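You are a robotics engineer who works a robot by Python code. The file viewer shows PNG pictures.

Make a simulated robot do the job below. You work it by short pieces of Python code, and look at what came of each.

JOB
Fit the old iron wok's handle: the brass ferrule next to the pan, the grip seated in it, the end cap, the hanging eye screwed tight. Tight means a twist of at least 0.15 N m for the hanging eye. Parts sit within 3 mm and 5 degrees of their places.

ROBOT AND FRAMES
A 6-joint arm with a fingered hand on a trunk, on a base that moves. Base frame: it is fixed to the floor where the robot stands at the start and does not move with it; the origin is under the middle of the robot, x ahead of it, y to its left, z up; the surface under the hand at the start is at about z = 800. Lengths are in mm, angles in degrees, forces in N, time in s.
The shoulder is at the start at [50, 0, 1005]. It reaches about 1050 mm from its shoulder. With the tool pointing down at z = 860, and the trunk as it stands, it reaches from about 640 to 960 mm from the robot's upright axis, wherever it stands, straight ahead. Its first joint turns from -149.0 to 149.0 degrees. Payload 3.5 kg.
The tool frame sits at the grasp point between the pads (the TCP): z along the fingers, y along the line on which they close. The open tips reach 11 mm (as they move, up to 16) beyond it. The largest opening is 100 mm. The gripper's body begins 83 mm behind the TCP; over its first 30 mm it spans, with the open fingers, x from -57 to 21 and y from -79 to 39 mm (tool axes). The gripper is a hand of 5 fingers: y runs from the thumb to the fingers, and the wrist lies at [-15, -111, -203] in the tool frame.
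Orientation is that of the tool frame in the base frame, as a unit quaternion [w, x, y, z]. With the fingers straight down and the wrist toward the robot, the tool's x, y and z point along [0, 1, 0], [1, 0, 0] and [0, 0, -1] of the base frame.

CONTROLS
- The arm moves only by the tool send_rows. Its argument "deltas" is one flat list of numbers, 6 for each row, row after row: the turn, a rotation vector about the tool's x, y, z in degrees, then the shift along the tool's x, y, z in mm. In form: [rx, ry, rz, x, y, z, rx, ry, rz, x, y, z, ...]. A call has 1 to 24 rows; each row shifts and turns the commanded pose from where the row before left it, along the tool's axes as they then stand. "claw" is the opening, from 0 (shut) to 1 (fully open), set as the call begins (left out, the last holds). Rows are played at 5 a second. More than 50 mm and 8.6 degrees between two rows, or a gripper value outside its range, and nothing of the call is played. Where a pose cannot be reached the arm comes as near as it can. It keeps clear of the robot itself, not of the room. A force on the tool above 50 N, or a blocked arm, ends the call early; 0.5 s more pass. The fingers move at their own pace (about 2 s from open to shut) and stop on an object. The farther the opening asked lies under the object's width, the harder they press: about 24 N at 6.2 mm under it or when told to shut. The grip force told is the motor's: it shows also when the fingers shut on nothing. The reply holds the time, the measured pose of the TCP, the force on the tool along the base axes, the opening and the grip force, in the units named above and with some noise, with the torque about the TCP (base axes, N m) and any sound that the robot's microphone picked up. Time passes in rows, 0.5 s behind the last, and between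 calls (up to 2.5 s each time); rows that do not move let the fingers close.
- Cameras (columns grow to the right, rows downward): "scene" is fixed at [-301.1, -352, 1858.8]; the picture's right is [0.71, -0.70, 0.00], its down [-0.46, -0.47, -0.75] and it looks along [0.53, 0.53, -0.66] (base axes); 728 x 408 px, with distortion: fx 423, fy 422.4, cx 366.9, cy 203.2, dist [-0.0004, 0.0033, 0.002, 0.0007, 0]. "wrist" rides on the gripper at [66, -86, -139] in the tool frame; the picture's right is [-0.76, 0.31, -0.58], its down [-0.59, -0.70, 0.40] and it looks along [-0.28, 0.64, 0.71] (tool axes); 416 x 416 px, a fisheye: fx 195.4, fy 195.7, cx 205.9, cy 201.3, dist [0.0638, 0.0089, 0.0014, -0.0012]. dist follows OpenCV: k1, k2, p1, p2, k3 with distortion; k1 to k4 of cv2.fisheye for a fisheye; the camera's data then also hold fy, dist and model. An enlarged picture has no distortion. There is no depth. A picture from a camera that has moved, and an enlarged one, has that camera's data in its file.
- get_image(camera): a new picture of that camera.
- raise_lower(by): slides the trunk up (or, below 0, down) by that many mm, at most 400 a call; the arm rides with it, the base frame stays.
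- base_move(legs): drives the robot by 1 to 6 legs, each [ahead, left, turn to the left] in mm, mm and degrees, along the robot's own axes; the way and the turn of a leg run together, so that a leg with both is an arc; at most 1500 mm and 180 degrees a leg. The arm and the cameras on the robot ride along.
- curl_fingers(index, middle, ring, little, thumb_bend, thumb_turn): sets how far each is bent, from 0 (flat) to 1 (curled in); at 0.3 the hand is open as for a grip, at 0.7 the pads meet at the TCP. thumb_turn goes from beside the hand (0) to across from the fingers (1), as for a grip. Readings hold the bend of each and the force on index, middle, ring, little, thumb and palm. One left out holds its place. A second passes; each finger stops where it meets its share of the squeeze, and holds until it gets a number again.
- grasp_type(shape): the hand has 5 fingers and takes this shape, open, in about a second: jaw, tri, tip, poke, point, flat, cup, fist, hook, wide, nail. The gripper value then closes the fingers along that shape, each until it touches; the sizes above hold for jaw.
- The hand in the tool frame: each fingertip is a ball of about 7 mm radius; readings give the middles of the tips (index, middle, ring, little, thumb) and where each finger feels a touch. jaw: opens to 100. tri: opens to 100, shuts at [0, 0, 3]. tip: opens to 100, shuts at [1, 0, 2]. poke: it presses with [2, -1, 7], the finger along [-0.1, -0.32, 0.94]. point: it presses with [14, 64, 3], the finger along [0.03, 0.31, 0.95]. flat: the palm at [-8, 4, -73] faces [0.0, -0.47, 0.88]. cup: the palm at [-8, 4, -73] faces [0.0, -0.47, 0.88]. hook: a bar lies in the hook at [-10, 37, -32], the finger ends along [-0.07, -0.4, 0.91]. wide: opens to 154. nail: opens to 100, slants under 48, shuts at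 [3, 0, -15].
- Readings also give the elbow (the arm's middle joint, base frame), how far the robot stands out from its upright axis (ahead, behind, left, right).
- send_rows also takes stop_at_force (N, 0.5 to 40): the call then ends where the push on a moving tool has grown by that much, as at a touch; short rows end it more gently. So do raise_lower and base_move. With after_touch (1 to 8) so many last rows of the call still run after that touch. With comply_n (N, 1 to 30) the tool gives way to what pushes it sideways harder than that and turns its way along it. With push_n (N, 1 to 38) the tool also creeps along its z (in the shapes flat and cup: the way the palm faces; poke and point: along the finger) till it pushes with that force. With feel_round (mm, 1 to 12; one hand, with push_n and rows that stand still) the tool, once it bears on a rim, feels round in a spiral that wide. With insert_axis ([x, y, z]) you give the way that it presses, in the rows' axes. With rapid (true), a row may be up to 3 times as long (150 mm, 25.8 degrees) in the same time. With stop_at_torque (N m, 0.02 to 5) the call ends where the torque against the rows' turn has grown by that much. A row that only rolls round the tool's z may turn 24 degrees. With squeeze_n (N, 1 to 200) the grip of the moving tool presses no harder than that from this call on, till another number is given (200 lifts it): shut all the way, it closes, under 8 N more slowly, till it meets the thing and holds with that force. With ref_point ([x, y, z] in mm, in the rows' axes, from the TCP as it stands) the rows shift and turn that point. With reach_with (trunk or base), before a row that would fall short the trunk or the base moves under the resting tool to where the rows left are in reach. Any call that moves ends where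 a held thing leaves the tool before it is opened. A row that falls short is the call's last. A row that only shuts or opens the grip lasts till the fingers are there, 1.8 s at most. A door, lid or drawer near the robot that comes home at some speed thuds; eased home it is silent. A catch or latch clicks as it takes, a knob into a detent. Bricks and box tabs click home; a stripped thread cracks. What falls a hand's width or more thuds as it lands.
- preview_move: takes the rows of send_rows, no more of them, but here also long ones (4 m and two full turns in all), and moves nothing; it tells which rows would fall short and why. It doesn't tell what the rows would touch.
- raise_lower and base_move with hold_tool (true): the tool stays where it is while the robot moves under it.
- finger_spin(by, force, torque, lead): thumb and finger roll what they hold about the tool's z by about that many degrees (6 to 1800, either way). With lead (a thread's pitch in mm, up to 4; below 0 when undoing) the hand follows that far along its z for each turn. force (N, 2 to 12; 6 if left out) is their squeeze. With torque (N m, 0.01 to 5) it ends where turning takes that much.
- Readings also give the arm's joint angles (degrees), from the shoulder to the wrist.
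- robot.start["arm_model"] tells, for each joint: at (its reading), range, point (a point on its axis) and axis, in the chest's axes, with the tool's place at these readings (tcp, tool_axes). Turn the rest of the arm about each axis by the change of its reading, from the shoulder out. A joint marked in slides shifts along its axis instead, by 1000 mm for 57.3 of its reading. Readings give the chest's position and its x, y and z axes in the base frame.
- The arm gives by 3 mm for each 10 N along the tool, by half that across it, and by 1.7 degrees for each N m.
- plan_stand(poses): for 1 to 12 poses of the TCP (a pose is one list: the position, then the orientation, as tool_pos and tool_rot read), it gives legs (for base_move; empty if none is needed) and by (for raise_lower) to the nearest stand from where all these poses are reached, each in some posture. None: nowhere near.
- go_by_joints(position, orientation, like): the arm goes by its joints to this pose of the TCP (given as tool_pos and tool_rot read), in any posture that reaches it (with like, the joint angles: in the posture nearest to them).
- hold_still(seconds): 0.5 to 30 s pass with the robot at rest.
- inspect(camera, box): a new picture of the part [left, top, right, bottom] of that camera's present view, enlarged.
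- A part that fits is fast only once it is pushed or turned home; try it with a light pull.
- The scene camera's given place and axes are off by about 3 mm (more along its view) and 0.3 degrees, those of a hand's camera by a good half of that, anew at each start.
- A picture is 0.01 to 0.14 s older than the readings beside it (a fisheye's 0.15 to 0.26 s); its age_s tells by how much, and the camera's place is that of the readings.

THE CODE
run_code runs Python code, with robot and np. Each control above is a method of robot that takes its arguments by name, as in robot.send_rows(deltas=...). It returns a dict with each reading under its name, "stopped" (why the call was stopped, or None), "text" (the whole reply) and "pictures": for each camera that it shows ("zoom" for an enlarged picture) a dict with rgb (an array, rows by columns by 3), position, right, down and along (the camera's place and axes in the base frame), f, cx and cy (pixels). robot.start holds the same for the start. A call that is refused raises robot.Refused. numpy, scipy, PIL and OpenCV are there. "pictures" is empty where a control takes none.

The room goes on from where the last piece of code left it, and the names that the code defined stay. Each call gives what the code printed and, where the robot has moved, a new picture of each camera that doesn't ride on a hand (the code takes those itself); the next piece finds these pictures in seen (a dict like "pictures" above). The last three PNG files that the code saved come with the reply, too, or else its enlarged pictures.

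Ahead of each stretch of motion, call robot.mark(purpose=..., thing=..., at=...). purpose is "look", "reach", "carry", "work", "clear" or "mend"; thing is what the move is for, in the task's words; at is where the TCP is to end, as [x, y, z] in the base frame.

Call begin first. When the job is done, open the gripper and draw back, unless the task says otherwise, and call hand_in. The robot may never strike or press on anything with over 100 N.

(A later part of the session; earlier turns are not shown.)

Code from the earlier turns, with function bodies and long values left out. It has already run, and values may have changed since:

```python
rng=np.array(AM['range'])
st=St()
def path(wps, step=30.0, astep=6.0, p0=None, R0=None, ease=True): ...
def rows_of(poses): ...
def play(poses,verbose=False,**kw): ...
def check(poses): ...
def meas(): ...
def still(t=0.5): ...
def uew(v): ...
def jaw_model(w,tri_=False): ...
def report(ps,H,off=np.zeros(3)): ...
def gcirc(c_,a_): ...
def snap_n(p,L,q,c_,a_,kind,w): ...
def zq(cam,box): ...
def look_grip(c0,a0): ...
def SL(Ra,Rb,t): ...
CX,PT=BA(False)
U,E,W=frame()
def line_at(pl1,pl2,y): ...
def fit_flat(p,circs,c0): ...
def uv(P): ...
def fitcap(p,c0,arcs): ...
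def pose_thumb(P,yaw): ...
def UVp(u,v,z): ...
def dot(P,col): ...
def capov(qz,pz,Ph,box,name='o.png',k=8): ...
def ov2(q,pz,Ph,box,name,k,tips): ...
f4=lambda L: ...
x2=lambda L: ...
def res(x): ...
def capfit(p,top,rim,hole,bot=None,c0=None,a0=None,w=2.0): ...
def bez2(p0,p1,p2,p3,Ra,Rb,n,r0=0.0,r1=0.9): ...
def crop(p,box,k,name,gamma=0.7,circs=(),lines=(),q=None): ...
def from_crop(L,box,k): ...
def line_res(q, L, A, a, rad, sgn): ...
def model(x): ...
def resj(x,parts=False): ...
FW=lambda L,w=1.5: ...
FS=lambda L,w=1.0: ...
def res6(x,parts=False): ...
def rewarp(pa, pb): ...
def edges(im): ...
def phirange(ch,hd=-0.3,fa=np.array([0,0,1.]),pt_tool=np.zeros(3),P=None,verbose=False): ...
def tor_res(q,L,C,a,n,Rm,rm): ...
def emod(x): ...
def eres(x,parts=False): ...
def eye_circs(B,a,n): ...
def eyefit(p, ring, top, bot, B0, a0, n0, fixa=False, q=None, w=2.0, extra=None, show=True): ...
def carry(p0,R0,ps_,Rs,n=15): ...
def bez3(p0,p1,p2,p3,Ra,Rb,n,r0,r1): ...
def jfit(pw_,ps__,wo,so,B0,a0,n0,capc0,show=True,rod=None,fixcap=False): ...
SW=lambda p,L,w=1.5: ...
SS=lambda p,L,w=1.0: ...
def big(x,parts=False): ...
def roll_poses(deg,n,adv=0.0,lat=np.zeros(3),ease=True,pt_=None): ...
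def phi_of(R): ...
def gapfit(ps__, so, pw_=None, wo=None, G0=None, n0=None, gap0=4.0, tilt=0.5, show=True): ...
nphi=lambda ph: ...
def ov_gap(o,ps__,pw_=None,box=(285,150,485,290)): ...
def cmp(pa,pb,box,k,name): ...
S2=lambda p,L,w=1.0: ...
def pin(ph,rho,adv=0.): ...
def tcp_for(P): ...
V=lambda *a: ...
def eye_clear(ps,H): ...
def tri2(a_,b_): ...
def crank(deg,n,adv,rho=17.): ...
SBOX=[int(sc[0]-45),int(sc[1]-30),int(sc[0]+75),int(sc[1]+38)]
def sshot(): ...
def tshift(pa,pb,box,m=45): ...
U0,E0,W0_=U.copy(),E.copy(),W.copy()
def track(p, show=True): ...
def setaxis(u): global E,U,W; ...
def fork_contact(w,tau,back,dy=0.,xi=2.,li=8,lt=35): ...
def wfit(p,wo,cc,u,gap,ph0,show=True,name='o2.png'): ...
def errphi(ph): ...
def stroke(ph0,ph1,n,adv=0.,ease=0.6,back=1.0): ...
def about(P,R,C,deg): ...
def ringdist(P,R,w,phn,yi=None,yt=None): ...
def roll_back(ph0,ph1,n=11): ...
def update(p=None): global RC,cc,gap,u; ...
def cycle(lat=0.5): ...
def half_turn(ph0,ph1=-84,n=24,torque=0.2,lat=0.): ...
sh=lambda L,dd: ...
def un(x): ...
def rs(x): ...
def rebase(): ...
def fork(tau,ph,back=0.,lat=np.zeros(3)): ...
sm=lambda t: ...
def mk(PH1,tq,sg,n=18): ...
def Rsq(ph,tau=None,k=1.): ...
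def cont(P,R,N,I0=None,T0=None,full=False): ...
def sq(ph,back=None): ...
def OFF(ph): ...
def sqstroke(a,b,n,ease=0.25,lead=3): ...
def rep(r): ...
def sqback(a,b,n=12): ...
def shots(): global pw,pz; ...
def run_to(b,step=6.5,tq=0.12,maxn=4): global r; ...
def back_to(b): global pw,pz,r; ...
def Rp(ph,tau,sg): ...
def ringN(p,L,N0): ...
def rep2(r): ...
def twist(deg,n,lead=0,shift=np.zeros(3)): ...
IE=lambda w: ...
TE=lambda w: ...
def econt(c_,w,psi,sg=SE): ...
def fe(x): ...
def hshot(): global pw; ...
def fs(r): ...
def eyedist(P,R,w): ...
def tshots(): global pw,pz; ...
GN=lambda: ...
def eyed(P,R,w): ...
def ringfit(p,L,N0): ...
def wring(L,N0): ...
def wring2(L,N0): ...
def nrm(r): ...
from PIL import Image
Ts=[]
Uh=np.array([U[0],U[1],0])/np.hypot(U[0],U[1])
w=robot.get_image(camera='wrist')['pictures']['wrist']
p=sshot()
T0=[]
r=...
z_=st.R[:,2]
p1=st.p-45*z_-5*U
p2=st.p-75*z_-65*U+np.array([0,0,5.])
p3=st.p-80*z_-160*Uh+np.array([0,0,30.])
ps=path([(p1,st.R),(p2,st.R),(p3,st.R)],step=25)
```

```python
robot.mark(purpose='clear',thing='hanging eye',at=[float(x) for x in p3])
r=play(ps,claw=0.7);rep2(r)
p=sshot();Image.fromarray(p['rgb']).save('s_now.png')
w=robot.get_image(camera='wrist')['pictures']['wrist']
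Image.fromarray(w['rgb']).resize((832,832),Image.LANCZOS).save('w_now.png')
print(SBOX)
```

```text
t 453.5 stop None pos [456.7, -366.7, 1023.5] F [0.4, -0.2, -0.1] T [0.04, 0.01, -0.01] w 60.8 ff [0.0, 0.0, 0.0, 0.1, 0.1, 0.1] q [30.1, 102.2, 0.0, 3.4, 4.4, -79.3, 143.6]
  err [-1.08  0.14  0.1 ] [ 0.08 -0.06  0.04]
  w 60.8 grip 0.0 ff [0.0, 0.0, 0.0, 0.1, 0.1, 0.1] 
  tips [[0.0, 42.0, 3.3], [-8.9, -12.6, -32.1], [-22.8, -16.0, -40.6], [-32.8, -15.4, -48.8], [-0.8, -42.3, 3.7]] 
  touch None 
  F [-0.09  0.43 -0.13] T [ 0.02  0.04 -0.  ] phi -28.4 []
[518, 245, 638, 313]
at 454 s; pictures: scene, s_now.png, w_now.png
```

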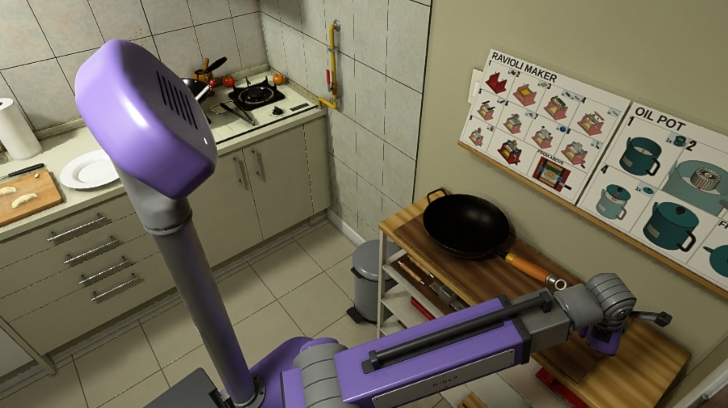

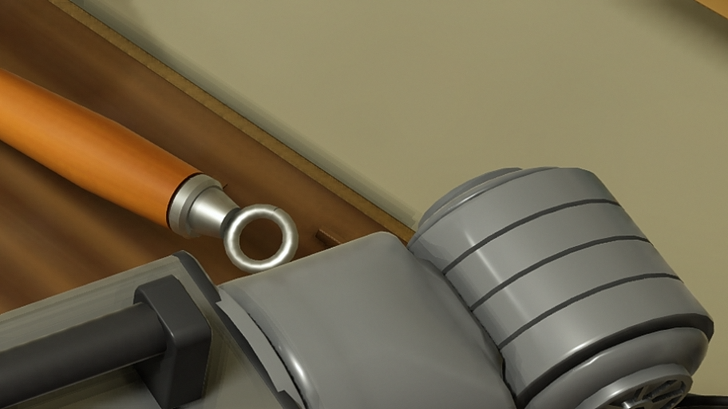

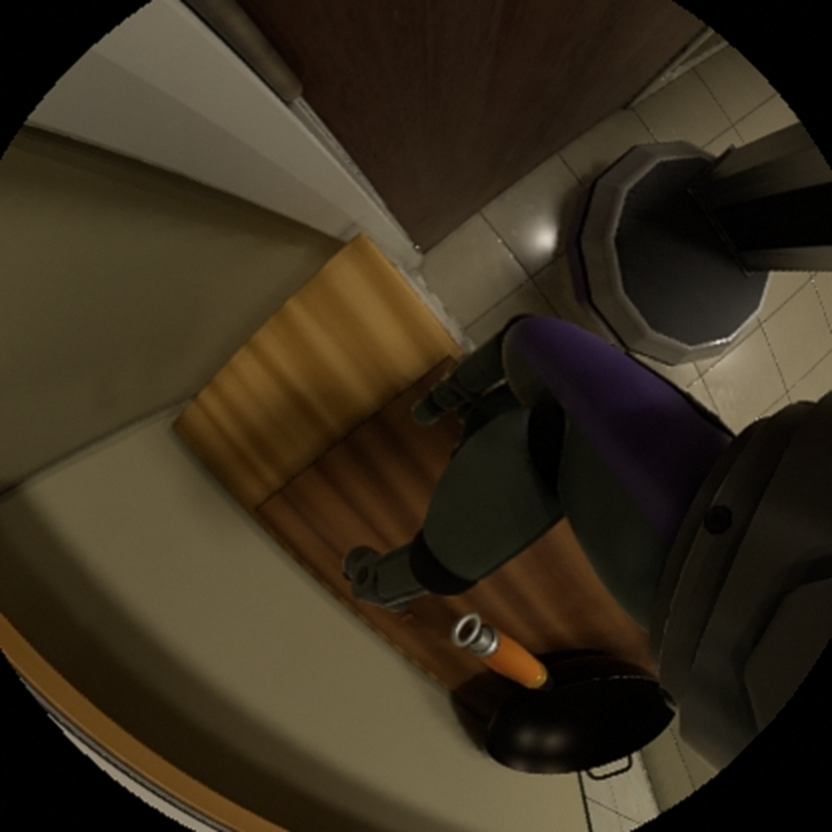

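```python
pa=robot.inspect(camera='scene',box=[470,225,590,300])['pictures']['zoom']
Image.fromarray(pa['rgb']).resize((pa['rgb'].shape[1]*2,pa['rgb'].shape[0]*2),Image.LANCZOS).save('a.png')
pb=robot.inspect(camera='wrist',box=[215,295,290,355])['pictures']['zoom']
Image.fromarray(pb['rgb']).resize((pb['rgb'].shape[1]*2,pb['rgb'].shape[0]*2),Image.LANCZOS).save('b.png')
s0=robot.start['pictures']['scene']['rgb'];s1=robot.get_image(camera='scene')['pictures']['scene']['rgb']
c=np.hstack([s0[160:340,360:640],s1[160:340,360:640]])
Image.fromarray(c).resize((c.shape[1]*3,c.shape[0]*3),Image.LANCZOS).save('c.png')
print({k:np.round(v,1) for k,v in PT.items()})
```

```text
{'cap': array([662.1,  45.5, 818.6]), 'cap3': array([535.7, -92.9, 817.9]), 'ch1': array([ 687. , -151.1,  811.4]), 'ch2': array([ 686.8, -158.2,  810.7]), 'eye': array([ 679.4, -302.5,  840.2]), 'f2': array([ 589.2, -236.2,  958.2]), 'fer': array([ 473.5, -235.7,  834.2]), 'ftop': array([602.8, -73.9, 905.4]), 'gend': array([ 688.3, -263.2,  828. ]), 'sock': array([606. , -49.9, 898.1]), 'tip': array([ 592.2, -201.5,  947.6]), 'tip2': array([ 592.1, -201. ,  947.2])}
at 457 s; pictures: a.png, b.png, c.png
```

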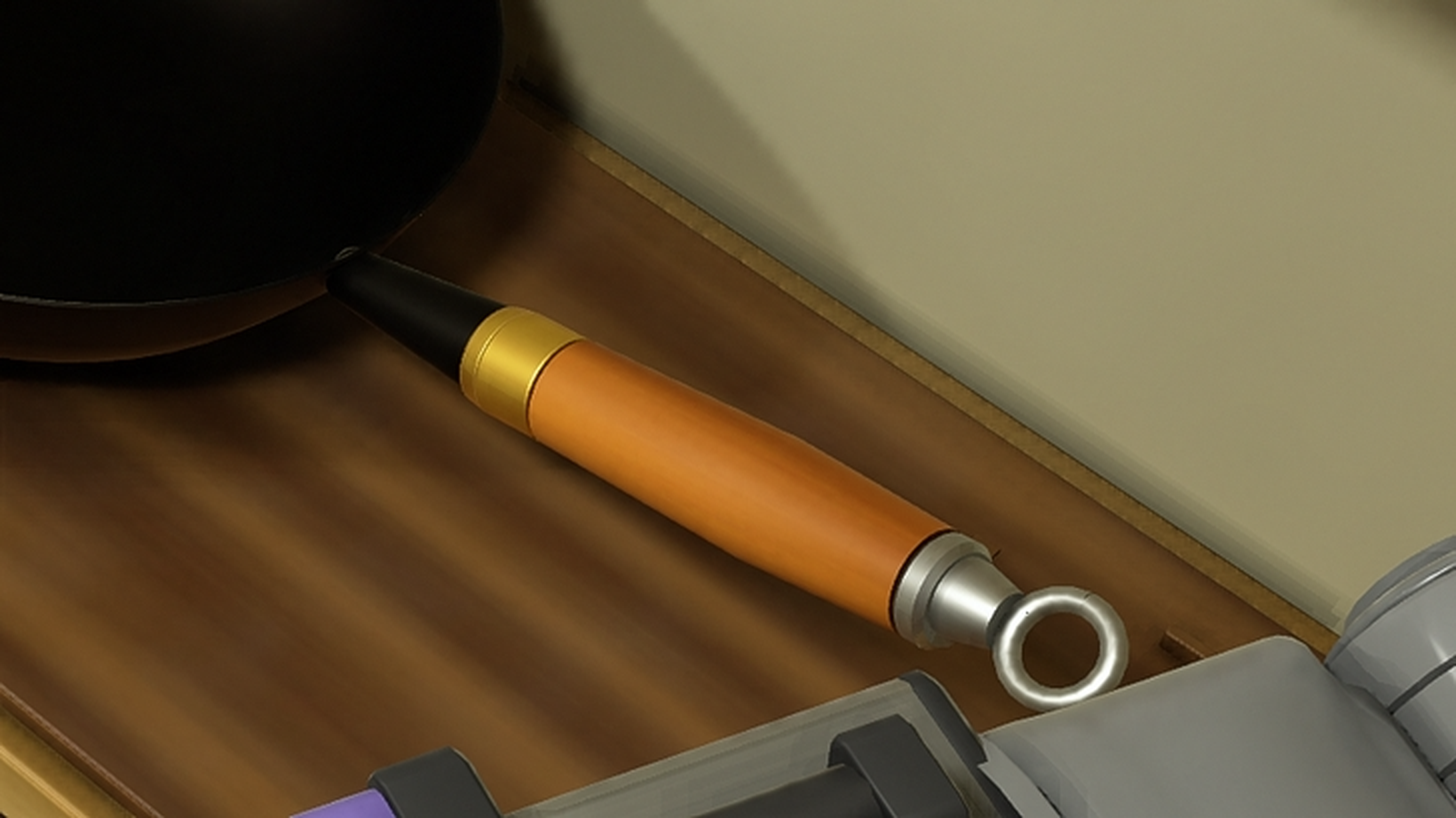

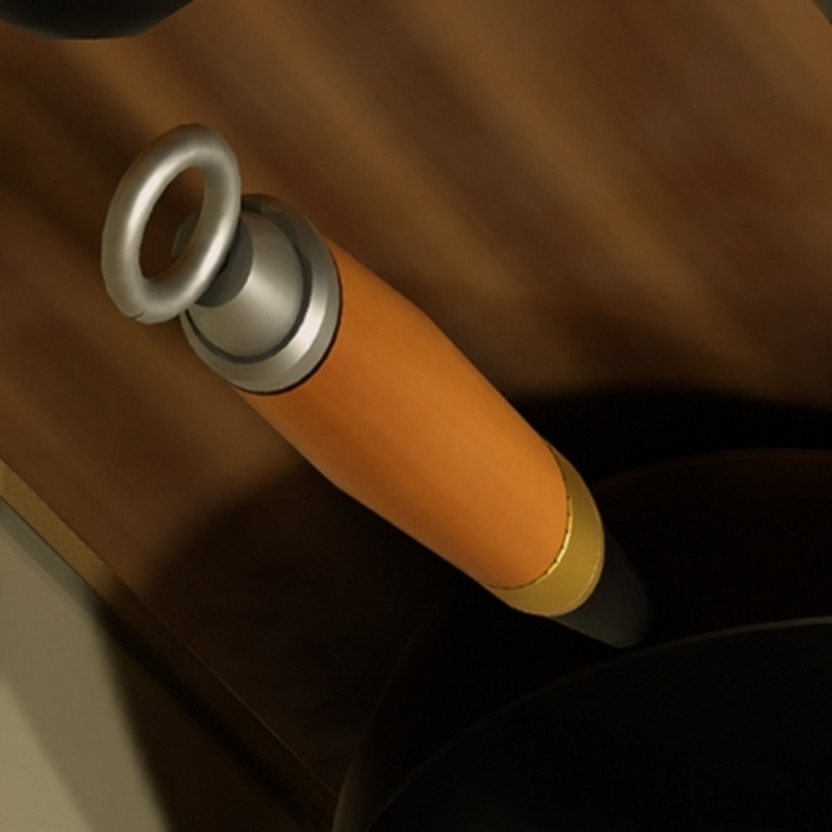

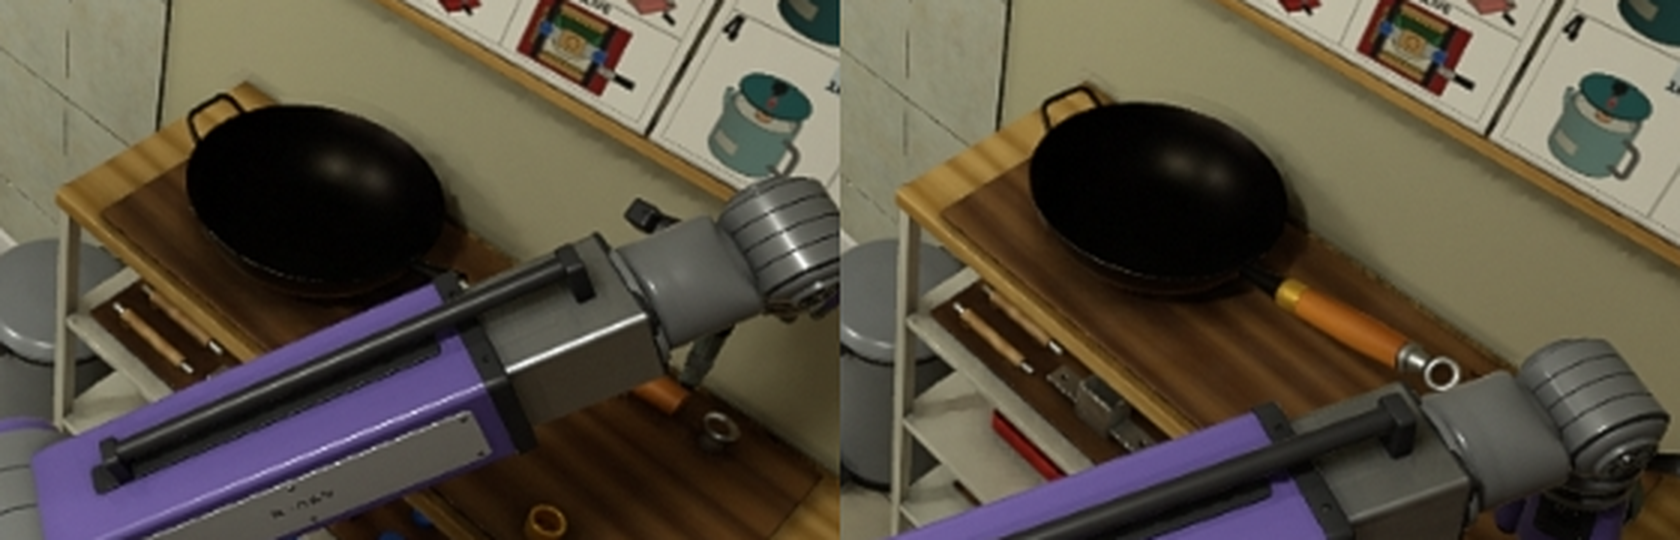

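```python
p=sshot();cc_,u_,g_=track(p)
print(cc_.round(1),u_.round(3),'yaw from start',np.degrees(np.arctan2(np.cross(U0,u_)[2],U0[:2]@u_[:2])).round(1))
```

```text
match 0.84 cap shift (U,E,W) [  3.5  -32.43   1.39] gap -0.45 rms 1.00
[ 560.7 -183.8  942.8] [ 0.18  0.93 -0.31] yaw from start -5.6
at 459 s; pictures: 818_zoom.png
```

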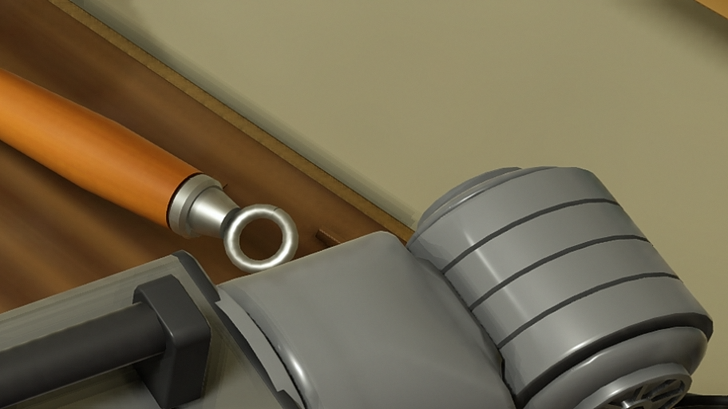

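Request:
hand_in()

```text
Handed in.
```

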